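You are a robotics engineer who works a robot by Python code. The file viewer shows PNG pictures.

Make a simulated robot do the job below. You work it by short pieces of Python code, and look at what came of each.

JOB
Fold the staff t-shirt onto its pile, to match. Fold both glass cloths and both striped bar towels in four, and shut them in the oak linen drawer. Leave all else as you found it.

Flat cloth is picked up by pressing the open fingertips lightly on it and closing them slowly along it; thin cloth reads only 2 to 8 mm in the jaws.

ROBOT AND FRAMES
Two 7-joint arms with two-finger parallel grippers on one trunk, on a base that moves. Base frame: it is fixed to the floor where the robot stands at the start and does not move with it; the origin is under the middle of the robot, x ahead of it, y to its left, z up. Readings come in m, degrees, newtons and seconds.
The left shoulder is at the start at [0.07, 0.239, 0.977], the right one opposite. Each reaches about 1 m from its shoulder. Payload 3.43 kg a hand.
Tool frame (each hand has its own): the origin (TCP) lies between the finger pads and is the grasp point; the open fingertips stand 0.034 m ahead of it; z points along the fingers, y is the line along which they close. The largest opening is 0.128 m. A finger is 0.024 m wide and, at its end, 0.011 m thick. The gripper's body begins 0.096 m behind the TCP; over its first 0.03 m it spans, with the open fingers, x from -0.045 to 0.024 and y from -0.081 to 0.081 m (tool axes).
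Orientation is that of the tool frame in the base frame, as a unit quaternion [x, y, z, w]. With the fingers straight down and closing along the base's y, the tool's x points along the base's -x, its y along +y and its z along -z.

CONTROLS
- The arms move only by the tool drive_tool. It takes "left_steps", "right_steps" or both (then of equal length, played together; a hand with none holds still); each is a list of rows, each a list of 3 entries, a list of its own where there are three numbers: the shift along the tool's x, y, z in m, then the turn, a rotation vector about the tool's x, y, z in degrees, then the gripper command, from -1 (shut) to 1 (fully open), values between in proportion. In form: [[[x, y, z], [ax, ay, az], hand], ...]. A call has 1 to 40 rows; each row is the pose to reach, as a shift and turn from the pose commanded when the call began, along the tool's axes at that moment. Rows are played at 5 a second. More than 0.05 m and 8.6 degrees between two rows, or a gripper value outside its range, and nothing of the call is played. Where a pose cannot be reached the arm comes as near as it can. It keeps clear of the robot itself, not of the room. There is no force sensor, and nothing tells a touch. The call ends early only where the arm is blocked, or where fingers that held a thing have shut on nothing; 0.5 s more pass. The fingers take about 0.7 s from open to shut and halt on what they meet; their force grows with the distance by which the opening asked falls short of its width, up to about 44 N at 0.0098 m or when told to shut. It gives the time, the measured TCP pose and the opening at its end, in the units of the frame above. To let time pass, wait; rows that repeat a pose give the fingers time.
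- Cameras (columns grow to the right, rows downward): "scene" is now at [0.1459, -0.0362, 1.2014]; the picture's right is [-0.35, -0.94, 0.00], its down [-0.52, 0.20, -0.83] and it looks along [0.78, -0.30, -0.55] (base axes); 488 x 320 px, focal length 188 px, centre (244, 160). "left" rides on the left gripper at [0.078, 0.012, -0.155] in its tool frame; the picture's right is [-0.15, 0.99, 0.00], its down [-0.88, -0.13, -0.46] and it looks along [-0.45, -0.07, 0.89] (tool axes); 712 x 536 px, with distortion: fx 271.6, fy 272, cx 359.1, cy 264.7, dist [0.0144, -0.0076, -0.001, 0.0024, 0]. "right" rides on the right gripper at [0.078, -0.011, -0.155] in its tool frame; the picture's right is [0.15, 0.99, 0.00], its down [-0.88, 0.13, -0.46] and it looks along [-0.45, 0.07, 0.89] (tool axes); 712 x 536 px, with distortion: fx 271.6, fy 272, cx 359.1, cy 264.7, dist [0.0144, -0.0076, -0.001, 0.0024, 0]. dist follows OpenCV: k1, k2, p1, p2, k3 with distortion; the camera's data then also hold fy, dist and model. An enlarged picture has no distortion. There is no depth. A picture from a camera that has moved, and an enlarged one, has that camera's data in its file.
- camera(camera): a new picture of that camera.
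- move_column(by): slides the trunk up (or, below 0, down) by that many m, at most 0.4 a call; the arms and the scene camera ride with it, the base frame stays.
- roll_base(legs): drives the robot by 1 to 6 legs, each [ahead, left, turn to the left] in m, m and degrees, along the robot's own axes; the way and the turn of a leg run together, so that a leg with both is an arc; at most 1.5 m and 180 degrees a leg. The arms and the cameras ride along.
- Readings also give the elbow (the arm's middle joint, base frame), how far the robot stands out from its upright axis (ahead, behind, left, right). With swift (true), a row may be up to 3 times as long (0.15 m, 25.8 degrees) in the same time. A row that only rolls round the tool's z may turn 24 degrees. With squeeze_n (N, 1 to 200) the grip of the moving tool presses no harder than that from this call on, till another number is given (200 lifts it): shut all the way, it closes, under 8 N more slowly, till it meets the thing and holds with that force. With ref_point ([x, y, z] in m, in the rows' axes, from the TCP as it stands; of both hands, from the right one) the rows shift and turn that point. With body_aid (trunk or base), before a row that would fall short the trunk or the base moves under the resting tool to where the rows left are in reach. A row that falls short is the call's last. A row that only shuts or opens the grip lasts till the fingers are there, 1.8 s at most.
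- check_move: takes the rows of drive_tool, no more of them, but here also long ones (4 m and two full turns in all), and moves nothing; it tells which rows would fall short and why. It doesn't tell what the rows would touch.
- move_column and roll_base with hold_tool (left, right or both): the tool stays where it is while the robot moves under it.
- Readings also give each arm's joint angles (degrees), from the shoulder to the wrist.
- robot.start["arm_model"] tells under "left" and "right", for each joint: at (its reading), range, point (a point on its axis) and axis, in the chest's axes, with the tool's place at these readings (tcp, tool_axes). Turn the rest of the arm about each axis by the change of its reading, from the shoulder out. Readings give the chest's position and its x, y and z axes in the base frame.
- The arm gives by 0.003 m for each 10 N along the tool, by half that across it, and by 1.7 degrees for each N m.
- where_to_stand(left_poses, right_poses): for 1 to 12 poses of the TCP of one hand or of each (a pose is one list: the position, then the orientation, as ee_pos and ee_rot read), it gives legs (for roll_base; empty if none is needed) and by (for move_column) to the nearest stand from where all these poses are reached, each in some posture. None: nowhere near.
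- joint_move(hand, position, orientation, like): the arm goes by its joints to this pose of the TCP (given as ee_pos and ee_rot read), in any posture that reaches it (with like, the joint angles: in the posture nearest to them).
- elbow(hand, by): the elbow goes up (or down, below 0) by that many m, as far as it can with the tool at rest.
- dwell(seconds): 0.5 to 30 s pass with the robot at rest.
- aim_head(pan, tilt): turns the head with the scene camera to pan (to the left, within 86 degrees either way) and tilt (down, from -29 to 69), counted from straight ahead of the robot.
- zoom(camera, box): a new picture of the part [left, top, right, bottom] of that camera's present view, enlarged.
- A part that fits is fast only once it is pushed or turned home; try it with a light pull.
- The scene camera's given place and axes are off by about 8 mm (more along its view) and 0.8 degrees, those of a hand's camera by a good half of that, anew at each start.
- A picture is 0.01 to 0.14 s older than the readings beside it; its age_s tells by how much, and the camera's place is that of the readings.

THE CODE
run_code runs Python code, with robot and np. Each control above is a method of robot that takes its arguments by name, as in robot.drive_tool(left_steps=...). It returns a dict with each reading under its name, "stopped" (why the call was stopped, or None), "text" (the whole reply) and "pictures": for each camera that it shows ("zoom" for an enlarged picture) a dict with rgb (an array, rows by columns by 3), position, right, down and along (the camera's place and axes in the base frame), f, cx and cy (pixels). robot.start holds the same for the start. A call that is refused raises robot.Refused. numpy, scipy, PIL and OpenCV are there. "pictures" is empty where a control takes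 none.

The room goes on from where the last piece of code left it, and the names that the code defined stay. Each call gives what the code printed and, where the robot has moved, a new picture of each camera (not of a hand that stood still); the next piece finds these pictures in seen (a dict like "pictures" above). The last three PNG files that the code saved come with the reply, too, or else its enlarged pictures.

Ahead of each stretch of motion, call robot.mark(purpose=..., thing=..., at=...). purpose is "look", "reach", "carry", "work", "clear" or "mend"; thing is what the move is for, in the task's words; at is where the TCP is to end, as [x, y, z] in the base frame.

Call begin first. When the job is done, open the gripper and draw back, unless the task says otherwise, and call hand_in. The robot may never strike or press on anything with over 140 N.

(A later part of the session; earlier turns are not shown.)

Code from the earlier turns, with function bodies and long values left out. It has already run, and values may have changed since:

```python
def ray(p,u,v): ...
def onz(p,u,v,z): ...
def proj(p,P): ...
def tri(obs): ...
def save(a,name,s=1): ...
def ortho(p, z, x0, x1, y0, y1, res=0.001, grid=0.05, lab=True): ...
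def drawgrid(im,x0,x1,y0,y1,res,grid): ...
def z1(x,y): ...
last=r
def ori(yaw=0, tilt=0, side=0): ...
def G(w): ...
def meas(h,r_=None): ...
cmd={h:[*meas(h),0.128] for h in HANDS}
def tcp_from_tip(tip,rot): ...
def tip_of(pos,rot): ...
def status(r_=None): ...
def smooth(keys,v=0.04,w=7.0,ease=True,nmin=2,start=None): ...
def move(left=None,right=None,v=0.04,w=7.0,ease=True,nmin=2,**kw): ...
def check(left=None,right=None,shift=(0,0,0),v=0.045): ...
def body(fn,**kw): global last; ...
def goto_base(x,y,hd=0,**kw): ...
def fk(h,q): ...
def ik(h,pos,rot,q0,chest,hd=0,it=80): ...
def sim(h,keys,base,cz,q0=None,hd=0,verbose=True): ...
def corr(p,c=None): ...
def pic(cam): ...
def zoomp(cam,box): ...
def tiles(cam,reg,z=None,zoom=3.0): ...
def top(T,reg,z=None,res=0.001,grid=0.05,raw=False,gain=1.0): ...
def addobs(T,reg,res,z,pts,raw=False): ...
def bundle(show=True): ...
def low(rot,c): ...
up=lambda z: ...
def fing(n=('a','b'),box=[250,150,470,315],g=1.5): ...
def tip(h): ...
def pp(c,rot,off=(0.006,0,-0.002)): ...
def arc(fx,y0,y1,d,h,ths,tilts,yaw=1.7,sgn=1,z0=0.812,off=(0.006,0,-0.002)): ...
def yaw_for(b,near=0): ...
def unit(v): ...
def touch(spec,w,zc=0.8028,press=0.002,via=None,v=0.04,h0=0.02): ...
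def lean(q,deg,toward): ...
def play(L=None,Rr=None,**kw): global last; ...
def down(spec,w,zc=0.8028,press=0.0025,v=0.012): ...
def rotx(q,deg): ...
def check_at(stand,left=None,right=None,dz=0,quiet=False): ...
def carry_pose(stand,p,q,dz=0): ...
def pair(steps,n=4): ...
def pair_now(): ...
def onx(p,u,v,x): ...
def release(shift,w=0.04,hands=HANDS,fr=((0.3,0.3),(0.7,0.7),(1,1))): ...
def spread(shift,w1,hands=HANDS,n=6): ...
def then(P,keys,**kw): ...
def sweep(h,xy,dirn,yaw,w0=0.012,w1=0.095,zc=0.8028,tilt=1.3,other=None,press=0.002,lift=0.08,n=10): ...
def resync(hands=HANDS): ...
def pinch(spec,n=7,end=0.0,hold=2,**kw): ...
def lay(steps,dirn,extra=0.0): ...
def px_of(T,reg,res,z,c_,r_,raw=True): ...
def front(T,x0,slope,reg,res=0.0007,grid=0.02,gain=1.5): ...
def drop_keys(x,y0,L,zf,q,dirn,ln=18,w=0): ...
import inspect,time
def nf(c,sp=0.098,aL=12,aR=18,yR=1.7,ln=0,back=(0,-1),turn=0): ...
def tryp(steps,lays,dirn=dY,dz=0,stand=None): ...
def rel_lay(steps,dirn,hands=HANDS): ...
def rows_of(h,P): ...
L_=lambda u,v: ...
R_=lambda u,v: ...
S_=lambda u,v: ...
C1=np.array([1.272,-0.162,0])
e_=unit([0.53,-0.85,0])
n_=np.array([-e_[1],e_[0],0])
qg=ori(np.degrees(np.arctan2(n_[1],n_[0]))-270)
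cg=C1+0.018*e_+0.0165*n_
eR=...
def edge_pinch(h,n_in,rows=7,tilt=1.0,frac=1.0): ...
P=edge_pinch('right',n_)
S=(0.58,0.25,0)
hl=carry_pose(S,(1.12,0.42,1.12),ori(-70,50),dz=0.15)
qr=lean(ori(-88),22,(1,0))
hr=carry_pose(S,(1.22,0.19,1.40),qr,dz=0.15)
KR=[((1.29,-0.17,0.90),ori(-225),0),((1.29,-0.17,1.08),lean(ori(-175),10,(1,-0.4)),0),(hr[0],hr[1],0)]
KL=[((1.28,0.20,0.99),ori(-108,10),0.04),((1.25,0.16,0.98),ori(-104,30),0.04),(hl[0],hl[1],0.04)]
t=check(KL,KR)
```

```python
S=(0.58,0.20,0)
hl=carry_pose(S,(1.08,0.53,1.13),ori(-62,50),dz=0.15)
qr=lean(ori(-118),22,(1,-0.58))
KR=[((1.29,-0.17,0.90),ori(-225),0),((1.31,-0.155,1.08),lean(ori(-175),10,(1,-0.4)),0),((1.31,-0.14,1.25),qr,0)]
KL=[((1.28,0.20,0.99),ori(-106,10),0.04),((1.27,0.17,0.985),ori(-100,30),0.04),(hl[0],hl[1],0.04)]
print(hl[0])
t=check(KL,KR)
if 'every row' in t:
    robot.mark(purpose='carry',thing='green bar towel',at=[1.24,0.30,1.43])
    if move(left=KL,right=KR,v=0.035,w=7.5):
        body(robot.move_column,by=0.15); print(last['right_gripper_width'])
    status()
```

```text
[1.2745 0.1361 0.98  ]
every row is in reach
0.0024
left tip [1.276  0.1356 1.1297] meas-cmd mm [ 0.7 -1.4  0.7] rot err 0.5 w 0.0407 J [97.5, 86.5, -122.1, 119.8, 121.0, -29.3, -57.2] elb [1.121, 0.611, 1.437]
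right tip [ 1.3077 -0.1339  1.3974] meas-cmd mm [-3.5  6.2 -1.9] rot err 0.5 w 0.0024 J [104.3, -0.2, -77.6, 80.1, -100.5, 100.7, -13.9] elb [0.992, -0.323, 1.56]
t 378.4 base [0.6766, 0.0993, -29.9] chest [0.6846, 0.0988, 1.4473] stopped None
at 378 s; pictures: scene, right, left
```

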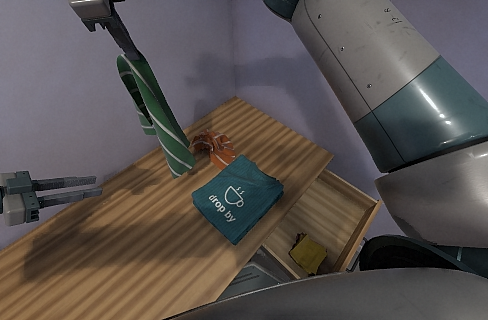

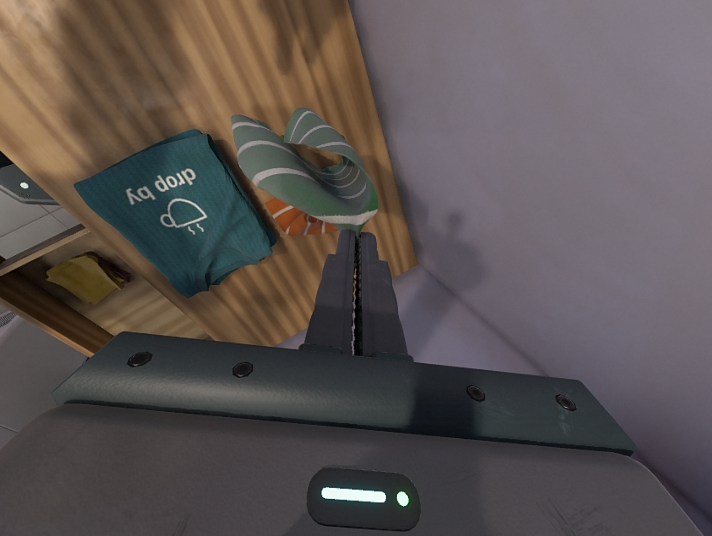

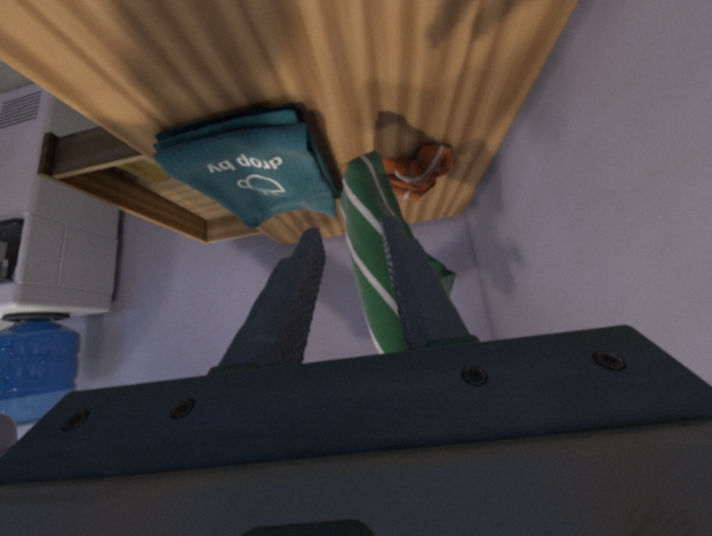

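```python
TO={'scene':tiles('scene',(1.2,1.53,-0.46,-0.22),z=0.81,zoom=6),'left':tiles('left',(1.2,1.53,-0.46,-0.22),z=0.81,zoom=6)}
goto_base(*S)
body(robot.aim_head,pan=8,tilt=36)
status()
p=pic('scene'); t_=tip('right'); uv=proj(corr(p),[t_-up(0.27)])[0]; print(uv)
zs=zoomp('scene',[uv[0]-110,uv[1]-75,uv[0]+110,uv[1]+70]); save(np.clip(zs['rgb']*1.8,0,255),'a.png',2)
zr=zoomp('right',[210,80,420,240]); save(np.clip(zr['rgb']*1.6,0,255),'b.png',1.4)
zl=zoomp('left',[260,130,560,360]); save(np.clip(zl['rgb']*1.8,0,255),'c.png',1.4)
```

```text
left tip [1.0799 0.5289 1.1297] meas-cmd mm [ 1.3 -0.8  0.7] rot err 0.5 w 0.0407 J [97.4, 86.5, -122.1, 119.9, 121.3, -29.1, -57.5] elb [0.709, 0.864, 1.437]
right tip [1.2423 0.3106 1.3979] meas-cmd mm [-6.1  3.6 -1.9] rot err 0.5 w 0.0024 J [104.3, 0.0, -77.6, 80.2, -100.5, 100.6, -14.3] elb [1.063, -0.01, 1.56]
t 385.0 base [0.5805, 0.2016, -0.0] chest [0.5856, 0.2031, 1.4473] stopped None
[239.0659 190.6409]
at 386 s; pictures: scene, right, left, a.png, b.png, c.png
```

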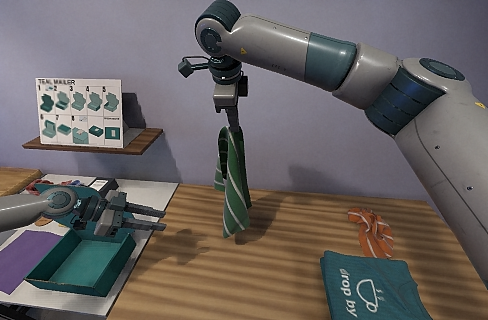

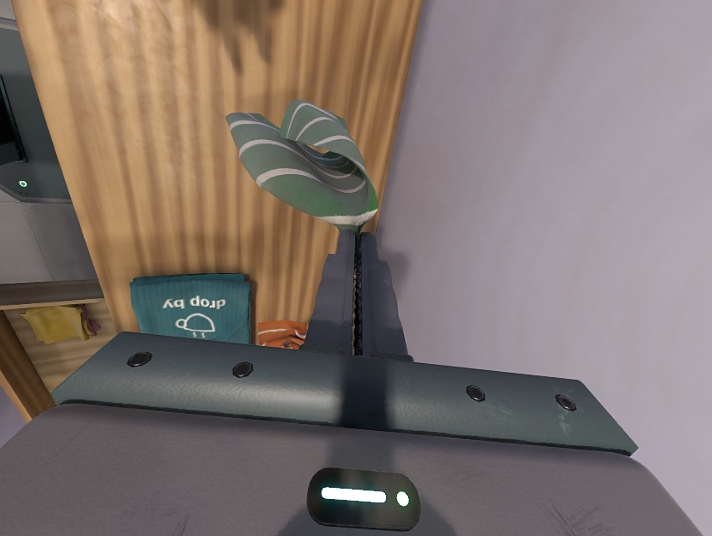

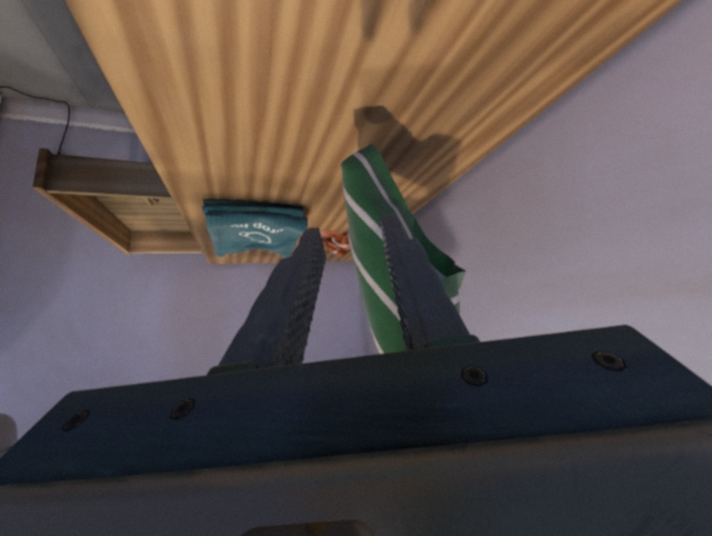

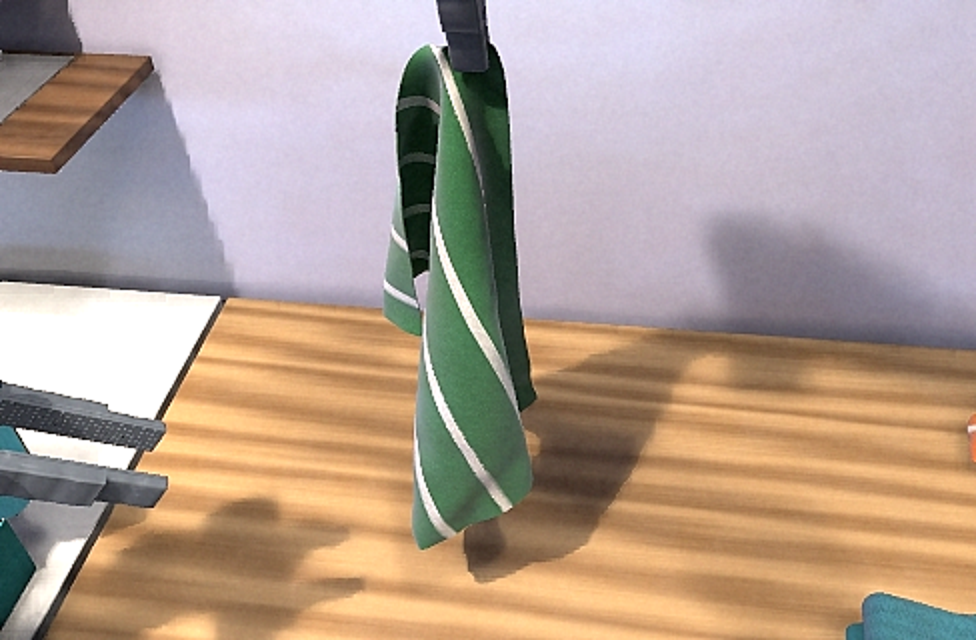

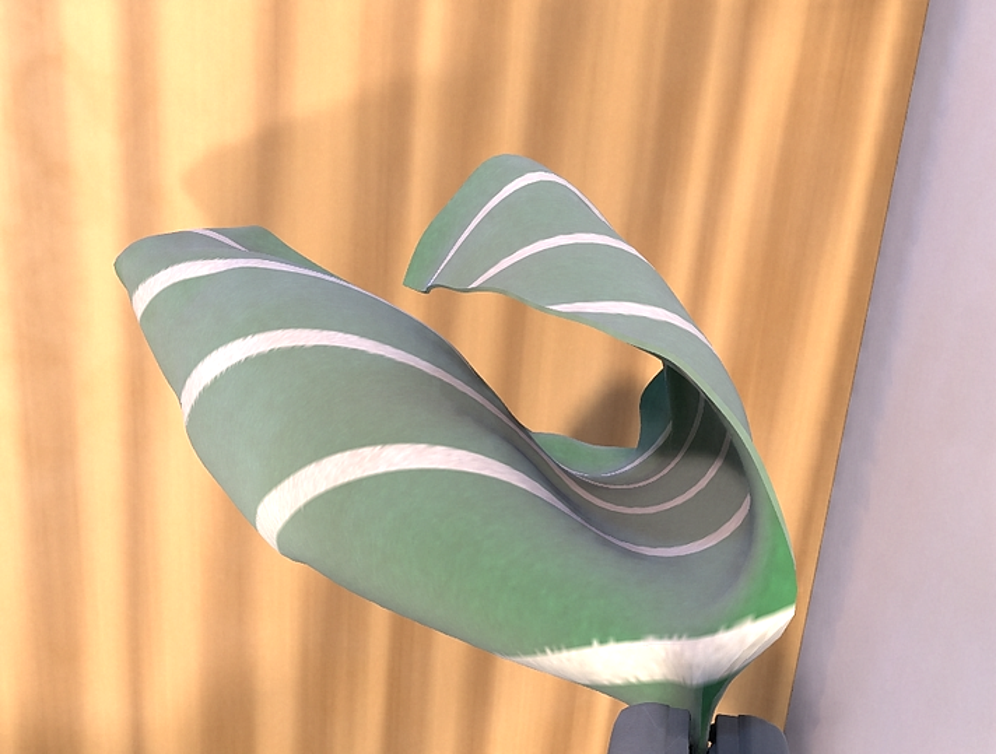

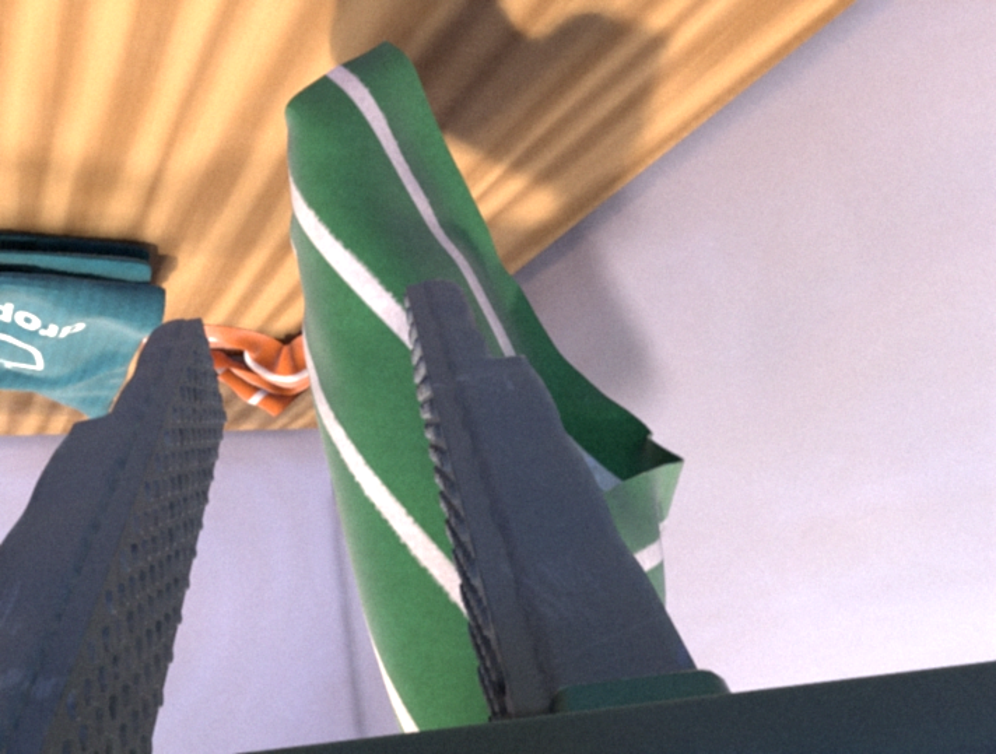

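```python
p=pic('scene'); 
zs2=zoomp('scene',[195,155,255,205]); save(np.clip(zs2['rgb']*2.2,0,255),'a.png',2)
cl,cr,cs=corr(zl),corr(zr),corr(zs)
L_=lambda u,v:(cl,u/1.4,v/1.4); R_=lambda u,v:(cr,u/1.4,v/1.4); S_=lambda u,v:(cs,u/2,v/2)
print('corner',tri([R_(405,287),S_(421,335)]))
print('s5 edge',tri([R_(428,291),S_(418,305)]))
print('s4 edge',tri([R_(470,288),S_(408,248)]))
print('flute bottom',tri([R_(505,155),S_(385,315)]),tri([L_(682,460),S_(385,315)]))
print('s5 outer',tri([R_(540,175),S_(385,287)]))
print('bottom',tri([L_(388,42),S_(422,549)]))
print('s4 bottom',tri([L_(335,70),S_(452,535)]))
```

```text
corner (array([1.2395, 0.3586, 1.1286]), [19.582627407238245, 4.304156314559271])
s5 edge (array([1.2401, 0.3604, 1.1635]), [16.6872824219568, 3.5113590597800397])
s4 edge (array([1.2382, 0.366 , 1.2272]), [10.91061153149795, 2.0772663076150124])
flute bottom (array([1.2693, 0.4   , 1.118 ]), [19.880057813674146, 4.091947486036095]) (array([1.2781, 0.414 , 1.1226]), [25.0900957982821, 7.47142730235213])
s5 outer (array([1.2714, 0.3969, 1.1517]), [21.86813240671273, 4.3669158470277])
bottom (array([1.1902, 0.3689, 0.9011]), [30.360328445176712, 10.928776299514116])
s4 bottom (array([1.1894, 0.339 , 0.9039]), [6.738511654309778, 2.551416118281663])
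at 391 s; pictures: a.png
```

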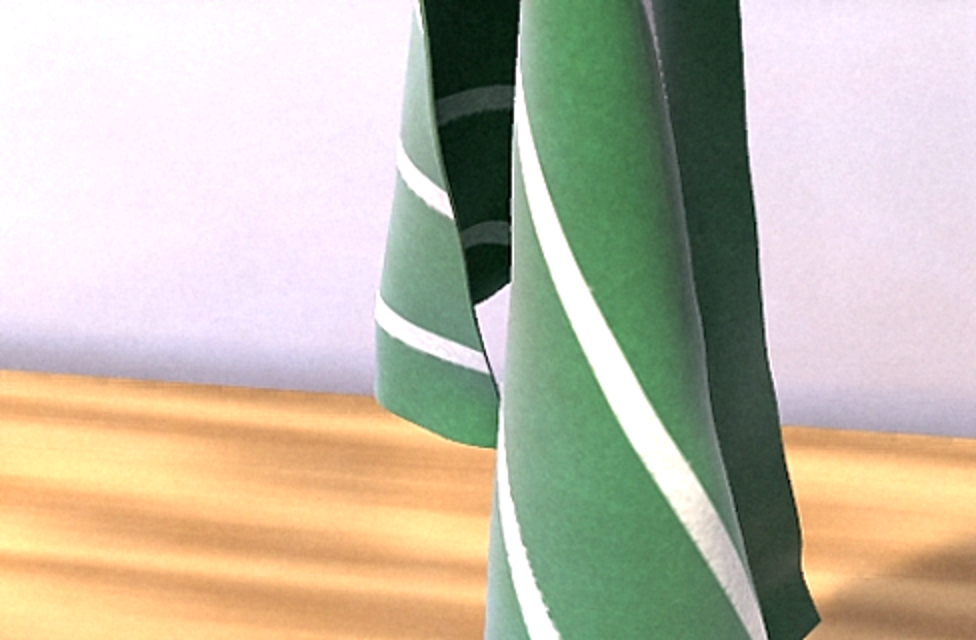

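```python
qr2=lean(ori(-245),18,(1,0))
KR=[((1.23,0.25,1.40),lean(ori(-140),21,(1,0)),0),((1.22,0.18,1.40),lean(ori(-195),20,(1,0)),0),((1.21,0.13,1.40),qr2,0)]
KL=[((1.07,0.47,1.10),ori(-58,58),0.04),((1.06,0.39,1.06),ori(-55,66),0.04),((1.05,0.33,1.04),ori(-52,72),0.035)]
t=check(KL,KR)
if 'every row' in t:
    robot.mark(purpose='reach',thing='green bar towel',at=[1.15,0.2,1.02])
    move(left=KL,right=KR,v=0.03,w=6)
    status()
```

```text
every row is in reach
left tip [1.0508 0.3299 1.0396] meas-cmd mm [ 0.9 -0.2 -0. ] rot err 0.7 w 0.0347 J [37.4, 65.0, -90.9, 126.9, 123.0, 20.0, -75.6] elb [0.781, 0.813, 1.279]
right tip [1.204  0.1328 1.3988] meas-cmd mm [-6.2  2.8 -1.2] rot err 0.4 w 0.0022 J [108.0, 24.0, -81.1, 101.8, -88.7, 98.5, 142.5] elb [1.032, -0.187, 1.577]
t 398.3 base [0.5805, 0.2015, -0.0] chest [0.5854, 0.2013, 1.4467] stopped None
at 398 s; pictures: scene, right, left
```

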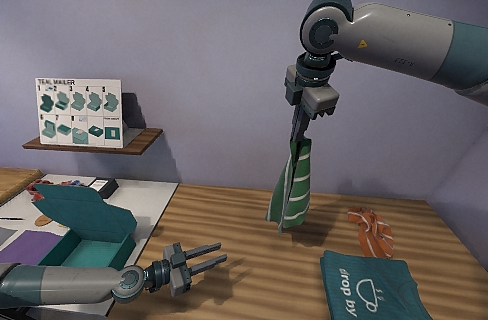

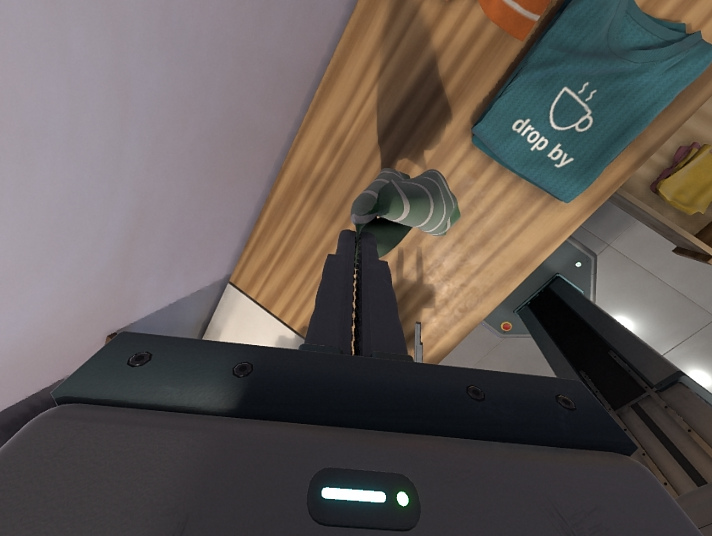

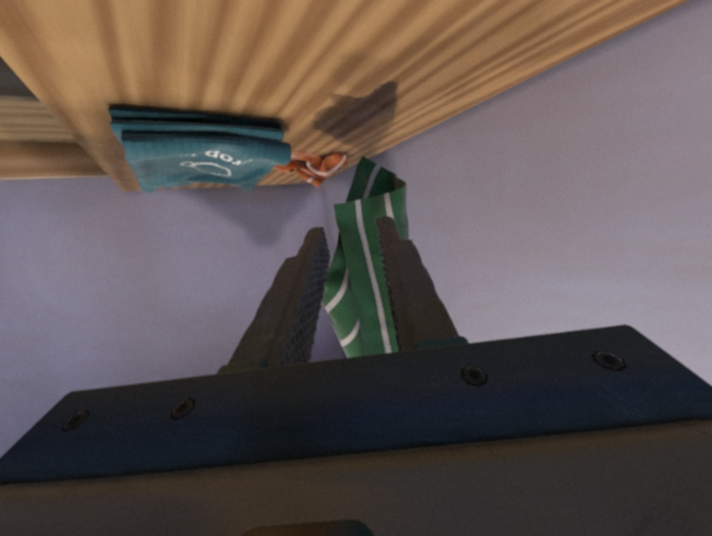

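```python
time.sleep(3.5)
zs=zoomp('scene',[240,150,345,240]); save(np.clip(zs['rgb']*2.0,0,255),'a.png',2)
zr=zoomp('right',[320,150,480,275]); save(np.clip(zr['rgb']*1.8,0,255),'b.png',1.4)
zl=zoomp('left',[270,145,470,300]); save(np.clip(zl['rgb']*2.0,0,255),'c.png',1.4)
```

```text
at 401 s; pictures: a.png, b.png, c.png
```

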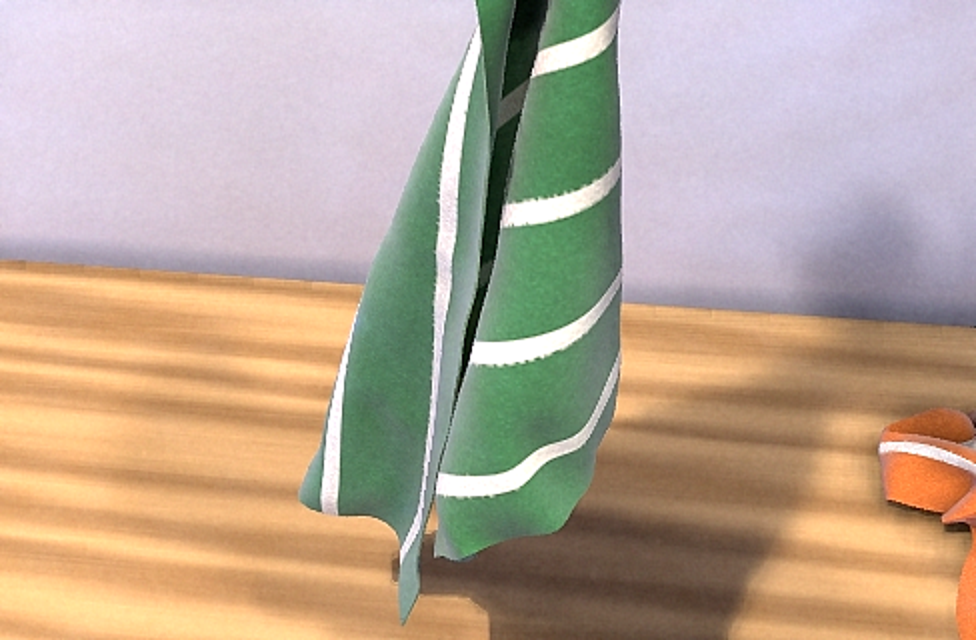

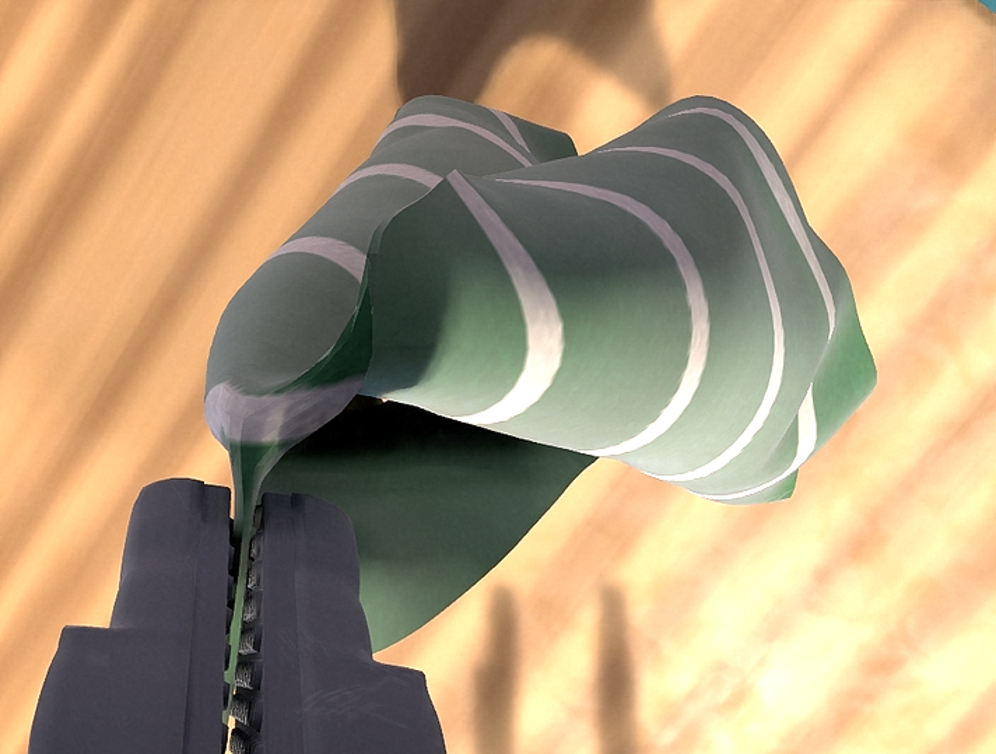

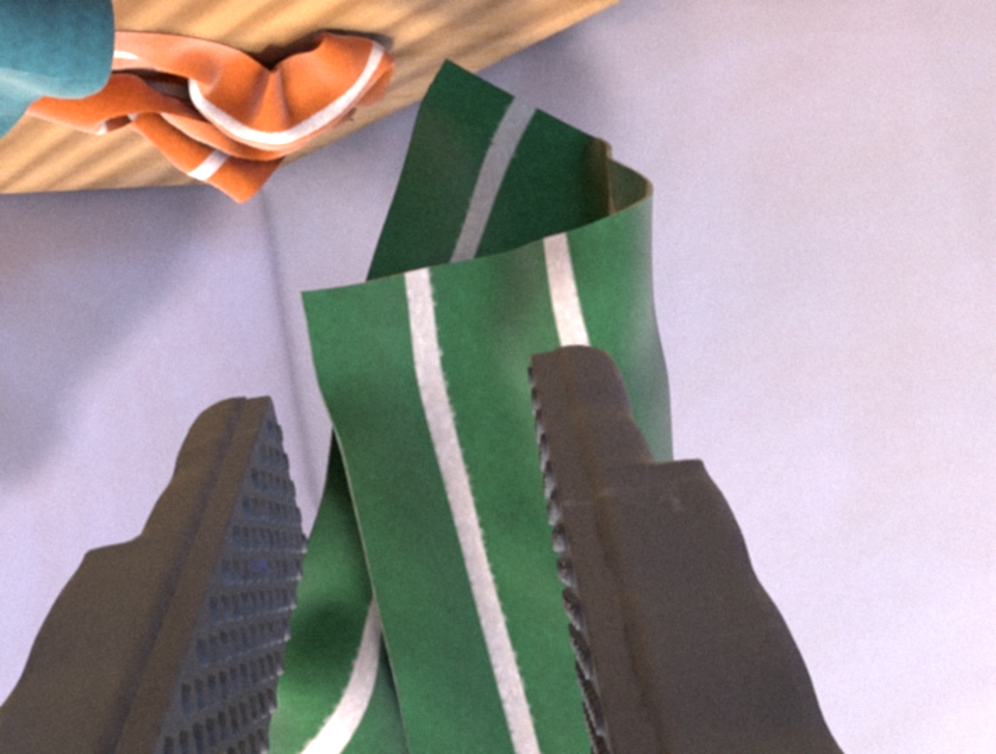

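```python
cl,cr,cs=corr(zl),corr(zr),corr(zs)
print('C4',tri([L_(302,292),S_(402,625)]),tri([L_(302,292),S_(402,625),R_(877,375)]))
print('s1 bottom',tri([L_(416,271),S_(401,568)]))
print('s2 bottom',tri([L_(555,236),S_(330,514)]))
print('edge +4',tri([L_(322,400),S_(420,580)]))
print('C2',tri([S_(436,557),R_(792,497)]))
print('C2 s5',tri([S_(438,485),R_(700,497)]))
```

```text
C4 (array([1.1506, 0.1347, 0.9975]), [0.16572291828135824, 0.07060029570872137]) (array([1.137 , 0.1143, 1.0023]), [52.94304142833539, 23.64372234781587, 97.2373008283891])
s1 bottom (array([1.1901, 0.1352, 0.9935]), [5.509680247419258, 2.3503958766132182])
s2 bottom (array([1.2185, 0.174 , 0.992 ]), [0.29693440859171294, 0.11559319673688428])
edge +4 (array([1.156 , 0.1285, 1.0305]), [1.9158709689003794, 0.8589818485295639])
C2 (array([1.1199, 0.1245, 1.1027]), [7.149270573420983, 16.718129549867037])
C2 s5 (array([1.1413, 0.1311, 1.1304]), [1.3517931569937451, 3.2898463429830187])
at 401 s; pictures: none, as the robot has not moved
```

```python
qc=ori(-14,80); fd=qc.apply([0,0,1]); print(fd)
tg=np.array([1.1755,0.1305,1.0115])
KL=[(tg-0.085*fd+[0,0.03,0.003],ori(-22,78),0.036),(tg-0.045*fd,qc,0.036),(tg,qc,0.036)]
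t=check(left=KL)
if 'every row' in t:
    robot.mark(purpose='reach',thing='green bar towel',at=[float(x) for x in tcp_from_tip(tg,qc)])
    move(left=KL,v=0.022,w=6)
    status(); fing(n=('a',None)); 
    zs=zoomp('scene',[235,190,325,260]); save(np.clip(zs['rgb']*2.0,0,255),'b.png',2)
```

```text
[ 0.9556 -0.2382 -0.1736]
every row is in reach
left tip [1.1762 0.1301 1.0084] meas-cmd mm [ 0.8 -0.5 -2.7] rot err 0.8 w 0.0347 J [31.3, 16.5, -86.2, 103.8, 133.1, 72.1, -93.4] elb [0.8721, 0.528, 1.09]
right tip [1.2038 0.1307 1.3988] meas-cmd mm [-6.4  0.7 -1.2] rot err 0.4 w 0.0022 J [108.0, 24.0, -81.1, 102.0, -88.7, 98.5, 142.7] elb [1.031, -0.187, 1.577]
t 404.6 base [0.5805, 0.2015, -0.0] chest [0.5859, 0.1992, 1.4474] stopped None
at 405 s; pictures: scene, left, a.png, b.png
```

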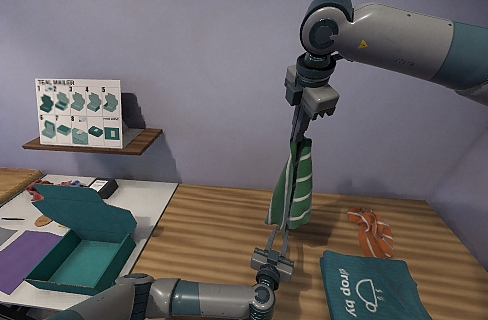

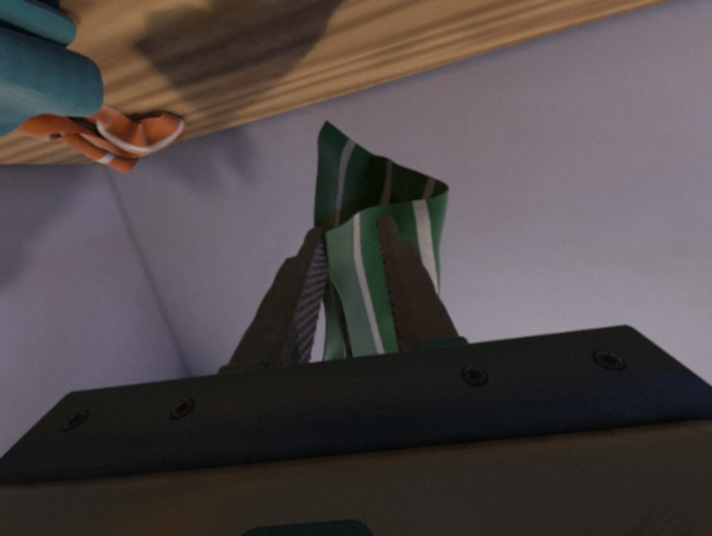

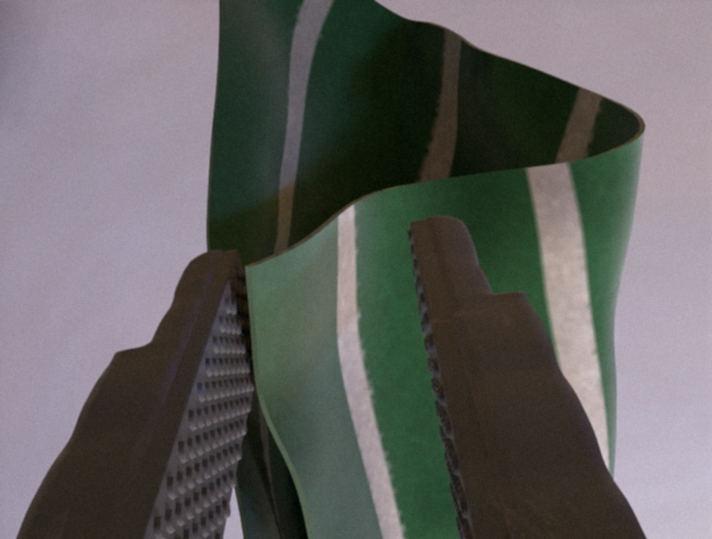

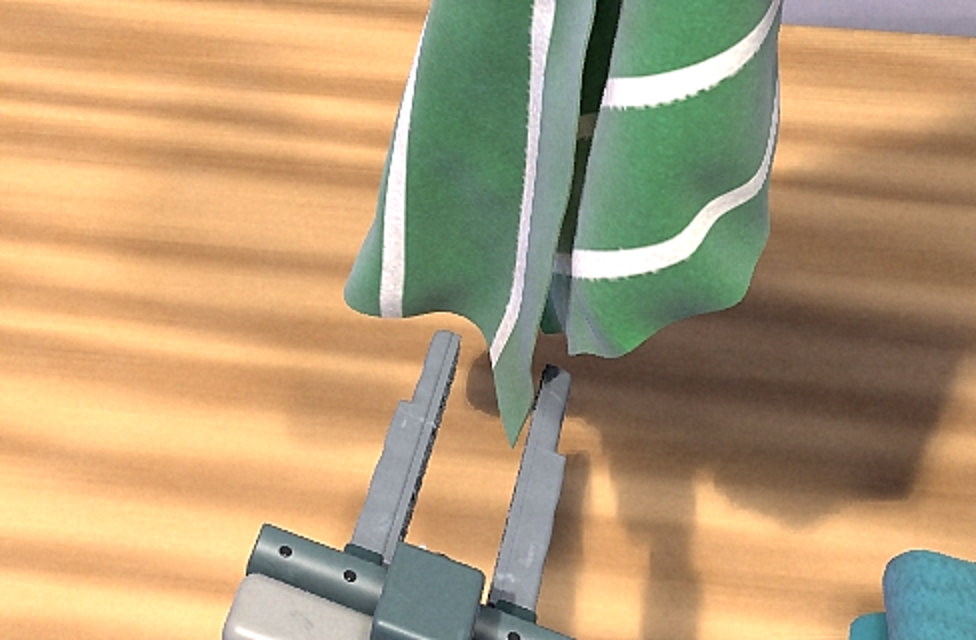

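```python
za=corr(zoomp('left',[250,150,470,315])); zb=corr(zoomp('scene',[235,190,325,260]))
X,res=tri([(za,247,266),(zb,257,223.5)]); pt,qt=meas('left'); loc=qt.inv().apply(X-tip_of(pt,qt)); print(X,res,loc)
if loc[2]<-0.012 and 0.008<loc[0]<0.03:
    adv=max(0,0.024+loc[2]); t0=tip('left')+up(0.002)
    P=[(tcp_from_tip(t0+fd*adv*min(1,(i+1)/2)+qc.apply([0,-0.0015*(i+1),0]),qc),qc,0.036*(3-i)/4) for i in range(4)]
    P.append((P[-1][0]+up(0.0012),qc,0))
    robot.mark(purpose='work',thing='green bar towel',at=[float(x) for x in P[-1][0]])
    play(P,None); status(); fing(n=('a',None))
```

```text
[1.1479 0.1241 0.9977] [1.031660718579367, 0.2440016004782579] [ 0.0153 -0.0127 -0.0236]
left tip [1.1749 0.1248 1.0109] meas-cmd mm [ 0.6  0.1 -3.2] rot err 0.9 w 0.002 J [31.3, 15.9, -86.1, 103.9, 133.5, 72.5, -94.1] elb [0.873, 0.524, 1.089]
right tip [1.2037 0.1307 1.3988] meas-cmd mm [-6.5  0.7 -1.2] rot err 0.4 w 0.0022 J [108.0, 24.0, -81.1, 102.0, -88.7, 98.5, 142.7] elb [1.031, -0.187, 1.577]
t 406.0 base [0.5805, 0.2015, -0.0] chest [0.5858, 0.1992, 1.4474] stopped None
at 406 s; pictures: scene, left, a.png
```

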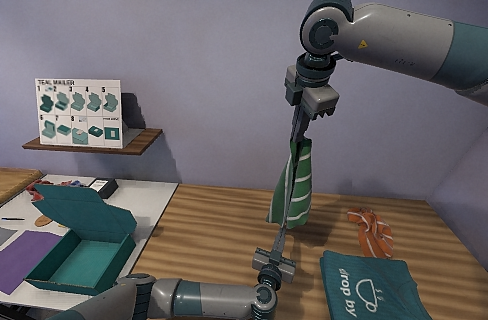

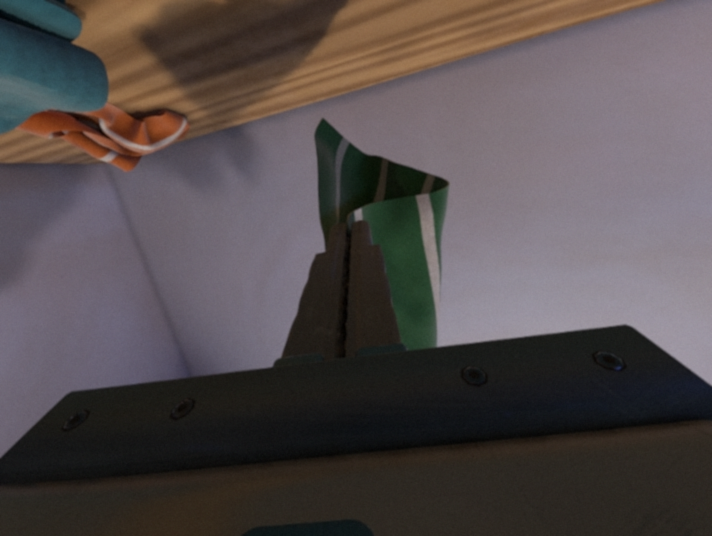

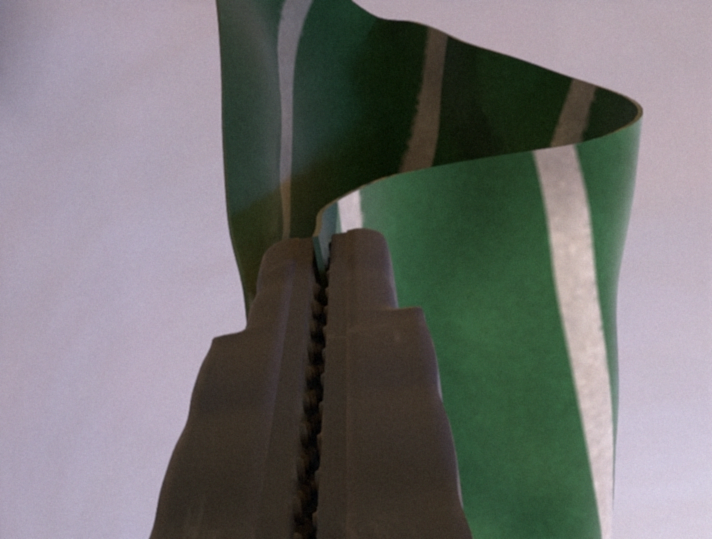

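```python
KL=[((1.18,0.23,1.06),ori(-42,62),0),((1.20,0.38,1.17),lean(ori(-72,32),4,(1,0)),0),((1.25,0.46,1.21),lean(ori(-88,8),10,(1,0)),0),((1.27,0.478,1.20),lean(ori(-90),14,(1,0)),0)]
KR=[((1.215,0.12,1.40),lean(ori(-235),18,(1,0)),0),((1.23,0.11,1.35),lean(ori(-212),17,(1,0)),0),((1.26,0.10,1.25),lean(ori(-188),15,(1,0)),0),((1.275,0.098,1.20),lean(ori(-180),14,(1,0)),0)]
t=check(KL,KR)
if 'every row' in t:
    robot.mark(purpose='work',thing='green bar towel',at=[1.26,0.478,1.233])
    move(left=KL,right=KR,v=0.03,w=6.5)
    status(); print(pair_now()); time.sleep(2)
    zs=zoomp('scene',[150,120,350,260]); save(np.clip(zs['rgb']*1.7,0,255),'c.png',2); fing()
```

```text
left hand would fall short: row 2, 3, 4 (row 2: joint 3, 5 at its end (1 is at the shoulder); short by 0.107 m and 22.0 degrees; another posture of the arm reaches the last pose; with body_aid the robot looks for a place from which the rows are in reach)
at 407 s; pictures: scene
```

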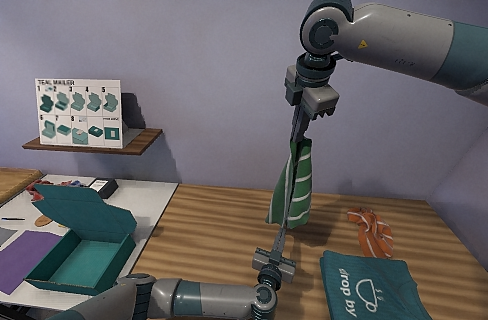

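```python
KL=[((1.14,0.23,1.04),ori(-42,76),0),((1.13,0.33,1.09),ori(-58,66),0),((1.16,0.42,1.15),ori(-70,45),0),((1.23,0.46,1.20),lean(ori(-84,16),7,(1,0)),0),((1.27,0.478,1.20),lean(ori(-90),14,(1,0)),0)]
KR=[((1.21,0.125,1.395),lean(ori(-238),18,(1,0)),0),((1.215,0.12,1.38),lean(ori(-226),18,(1,0)),0),((1.23,0.11,1.33),lean(ori(-208),17,(1,0)),0),((1.26,0.10,1.25),lean(ori(-188),15,(1,0)),0),((1.275,0.098,1.20),lean(ori(-180),14,(1,0)),0)]
print([round(float(np.linalg.norm(np.array(a[0])-b[0])),3) for a,b in zip(KL,KR)])
t=check(KL,KR)
o=smooth({'left':KL,'right':KR},0.03,6.5)
_=sim('left',[(tip_of(p,q),q) for p,q,w in o['left']][::2],(0.5805,0.2015),1.447)
```

```text
[0.377, 0.368, 0.365, 0.365, 0.38]
every row is in reach
left [1.171 0.132 1.015] err 0.000 [ 31.  18. -86. 106. 133.  70. -94.] elb [0.87 0.54 1.09]
left [1.154 0.174 1.023] err 0.000 [ 34.  30. -88. 114. 137.  57. -93.] elb [0.87 0.63 1.13]
left [1.141 0.221 1.037] err 0.000 [ 39.  43. -90. 119. 139.  40. -90.] elb [0.87 0.71 1.19]
left [1.134 0.272 1.058] err 0.000 [ 50.  54. -95. 122. 144.  26. -88.] elb [0.87 0.76 1.26]
left [1.13  0.323 1.086] err 0.000 [  66.   62. -106.  122.  147.   11.  -84.] elb [0.86 0.8  1.35]
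left [1.138 0.375 1.117] err 0.000 [  98.   62. -134.  120.  150.   -1.  -78.] elb [0.88 0.81 1.46]
left [1.158 0.417 1.147] err 0.000 [ 115.   58. -144.  114.  142.  -17.  -65.] elb [0.89 0.79 1.53]
left [1.182 0.438 1.173] err 0.000 [ 120.   54. -142.  110.  127.  -30.  -51.] elb [0.9  0.77 1.56]
left [1.211 0.452 1.195] err 0.000 [ 120.   48. -137.  104.  120.  -42.  -47.] elb [0.92 0.74 1.58]
left [1.24  0.465 1.2  ] err 0.000 [ 119.   43. -133.  100.  111.  -51.  -43.] elb [0.95 0.72 1.59]
left [1.265 0.476 1.2  ] err 0.000 [ 117.   40. -131.   99.   99.  -56.  -37.] elb [0.97 0.69 1.59]
at 407 s; pictures: scene
```

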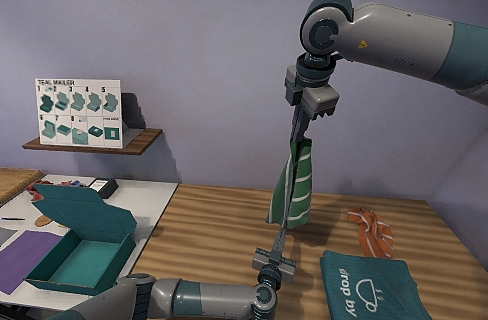

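```python
KL=[((1.12,0.23,1.035),ori(-42,80),0),((1.09,0.33,1.075),ori(-58,74),0),((1.11,0.42,1.13),ori(-72,55),0),((1.21,0.46,1.19),lean(ori(-86,20),5,(1,0)),0),((1.27,0.478,1.20),lean(ori(-90),14,(1,0)),0)]
KR=[((1.20,0.125,1.39),lean(ori(-238),18,(1,0)),0),((1.19,0.12,1.365),lean(ori(-226),18,(1,0)),0),((1.20,0.11,1.31),lean(ori(-208),17,(1,0)),0),((1.25,0.10,1.24),lean(ori(-188),15,(1,0)),0),((1.275,0.098,1.20),lean(ori(-180),14,(1,0)),0)]
print([round(float(np.linalg.norm(np.array(a[0])-b[0])),3) for a,b in zip(KL,KR)])
t=check(KL,KR)
o=smooth({'left':KL,'right':KR},0.03,6.5)
s_=sim('left',[(tip_of(p,q),q) for p,q,w in o['left']][::2],(0.5805,0.2015),1.447)
if 'every row' in t and max(x[0][4] for x in s_)<146:
    robot.mark(purpose='work',thing='green bar towel',at=[1.26,0.478,1.233])
    play(o['left'],o['right'])
    status(); print(pair_now()); time.sleep(2)
    zs=zoomp('scene',[150,120,350,260]); save(np.clip(zs['rgb']*1.7,0,255),'c.png',2); fing()
```

```text
[0.379, 0.372, 0.37, 0.366, 0.38]
every row is in reach
left [1.169 0.132 1.015] err 0.000 [ 31.  18. -86. 106. 133.  70. -93.] elb [0.87 0.54 1.09]
left [1.145 0.175 1.022] err 0.000 [ 33.  31. -89. 114. 133.  57. -90.] elb [0.86 0.63 1.13]
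left [1.122 0.224 1.033] err 0.000 [ 36.  44. -90. 118. 128.  39. -82.] elb [0.85 0.71 1.18]
left [1.102 0.275 1.05 ] err 0.000 [ 38.  55. -89. 121. 124.  24. -76.] elb [0.82 0.77 1.23]
left [1.09  0.328 1.074] err 0.000 [ 32.  64. -74. 122. 113.   3. -63.] elb [0.77 0.81 1.27]
left [1.097 0.383 1.103] err 0.000 [ 47.  72. -79. 121. 117. -14. -60.] elb [0.78 0.83 1.34]
left [1.111 0.422 1.132] err 0.000 [ 60.  73. -80. 117. 115. -34. -54.] elb [0.79 0.84 1.37]
left [1.139 0.439 1.157] err 0.000 [ 72.  69. -82. 114. 106. -49. -44.] elb [0.83 0.83 1.39]
left [1.178 0.451 1.178] err 0.000 [ 80.  62. -83. 108. 101. -63. -41.] elb [0.88 0.8  1.41]
left [1.215 0.462 1.191] err 0.000 [ 86.  54. -85. 101.  96. -75. -42.] elb [0.93 0.77 1.43]
left [1.249 0.472 1.198] err 0.000 [ 90.  49. -89. 100.  86. -79. -38.] elb [0.96 0.74 1.45]
left [1.27  0.478 1.2  ] err 0.000 [ 92.  46. -91.  98.  81. -82. -37.] elb [0.97 0.72 1.46]
left tip [1.2721 0.4762 1.1986] meas-cmd mm [ 2.3 -2.  -1.3] rot err 0.6 w 0.002 J [90.1, 46.0, -87.7, 98.7, 79.2, -84.5, -36.6] elb [0.974, 0.723, 1.451]
right tip [1.2695 0.099  1.1995] meas-cmd mm [-5.7  1.1 -0.6] rot err 0.4 w 0.0024 J [92.4, 26.6, -91.2, 96.1, -101.7, 84.6, 69.8] elb [1.046, -0.205, 1.465]
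t 412.8 base [0.5805, 0.2016, -0.0] chest [0.5871, 0.2008, 1.4483] stopped None
(array([1.2708, 0.2876, 1.1991]), np.float64(89.61494419796544), np.float64(0.37720416053522565))
at 415 s; pictures: scene, right, left, c.png, a.png, b.png
```

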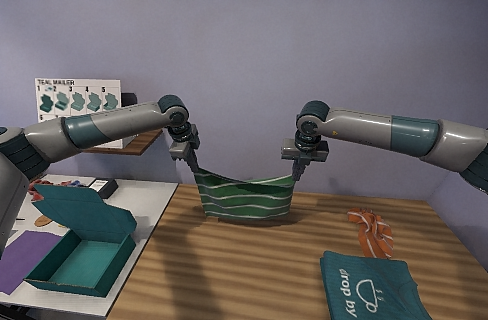

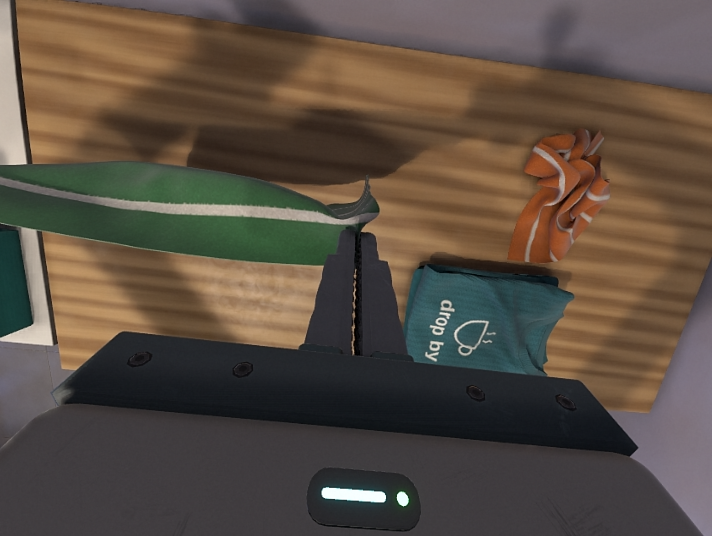

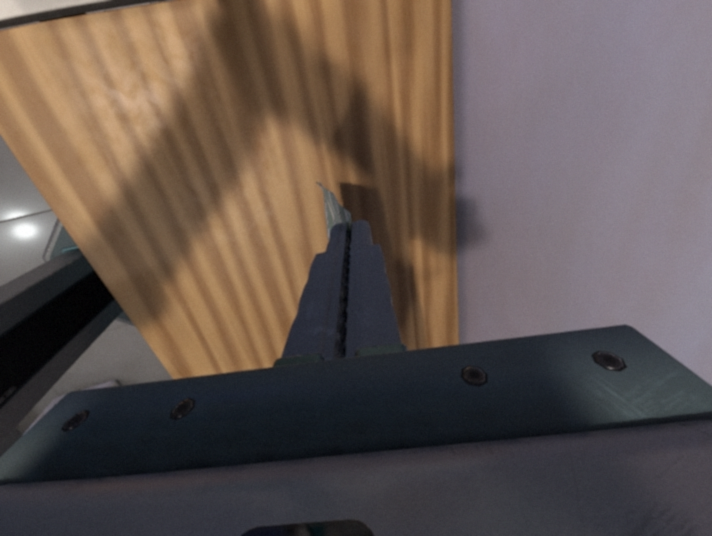

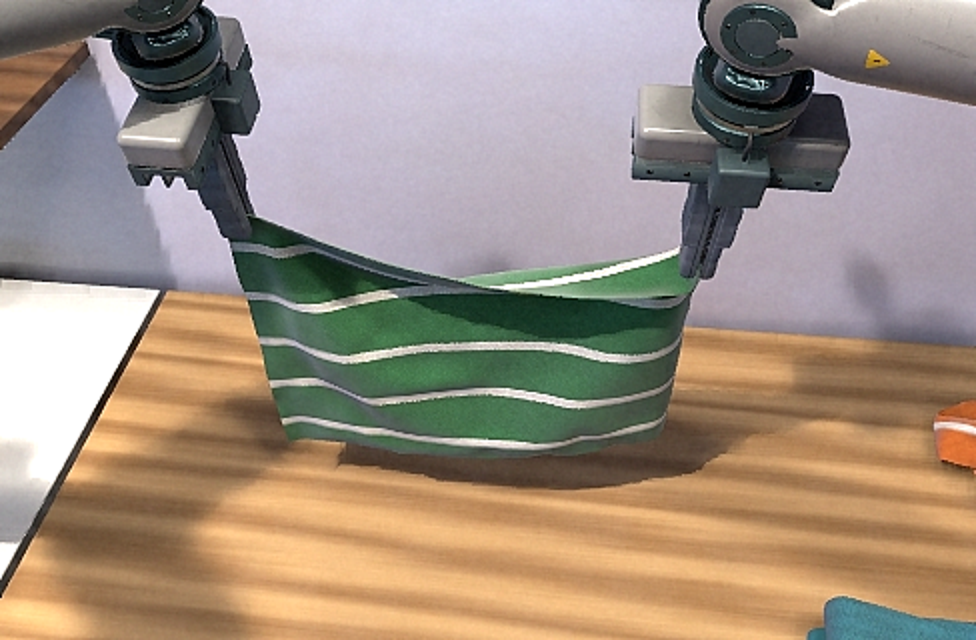

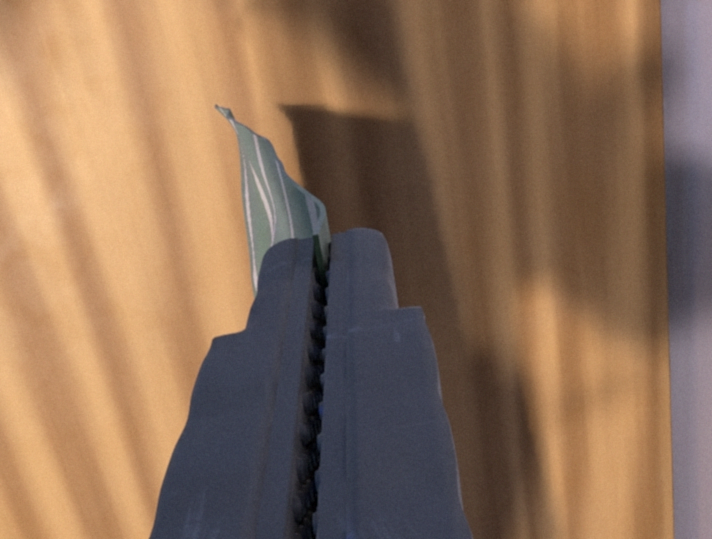

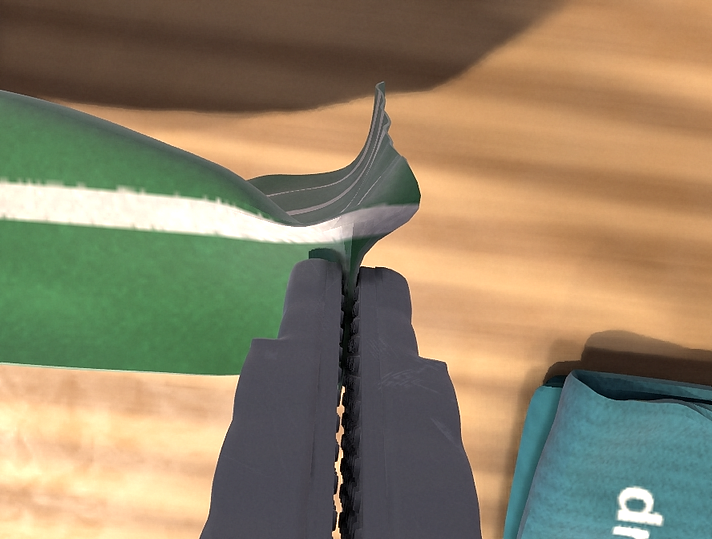

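```python
za=corr(zoomp('left',[250,150,470,315])); zb=corr(zoomp('right',[250,150,470,315])); cs=corr(zs)
print('BL',tri([(za,217,105),(cs,144,220)]))
print('BR',tri([(zb,381,83),(cs,333,211)]),tri([(zb,381,83),(cs,331,220)]))
zz=zoomp('scene',[270,190,310,225]); save(np.clip(zz['rgb']*2,0,255),'a.png',2)
def both(x,z,lnL,lnR,sp=0.392,yc=0.288):
    return ((x,yc+sp/2,z),lean(ori(-90),lnL,(1,0)),0),((x+0.006,yc-sp/2,z),lean(ori(-180),lnR,(1,0)),0)
ks=[both(1.12,1.17,5,8),both(1.0,1.125,-8,-4),both(1.035,1.085,-10,-5),both(1.085,1.05,-12,-6),both(1.20,0.935,-6,0)]
t=check([k[0] for k in ks],[k[1] for k in ks])
ks2=[both(1.12,0.875,15,14),both(1.045,0.825,32,30)]
t=check([k[0] for k in ks+ks2],[k[1] for k in ks+ks2])
```

```text
BL (array([1.2756, 0.4737, 0.9076]), [2.2360290088394716, 0.5397439234788823])
BR (array([1.351 , 0.0822, 0.9058]), [4.287555823413464, 1.1190661401966935]) (array([1.3548, 0.081 , 0.8699]), [2.9035958333082568, 0.7916201099955781])
every row is in reach
every row is in reach
at 415 s; pictures: scene, a.png
```

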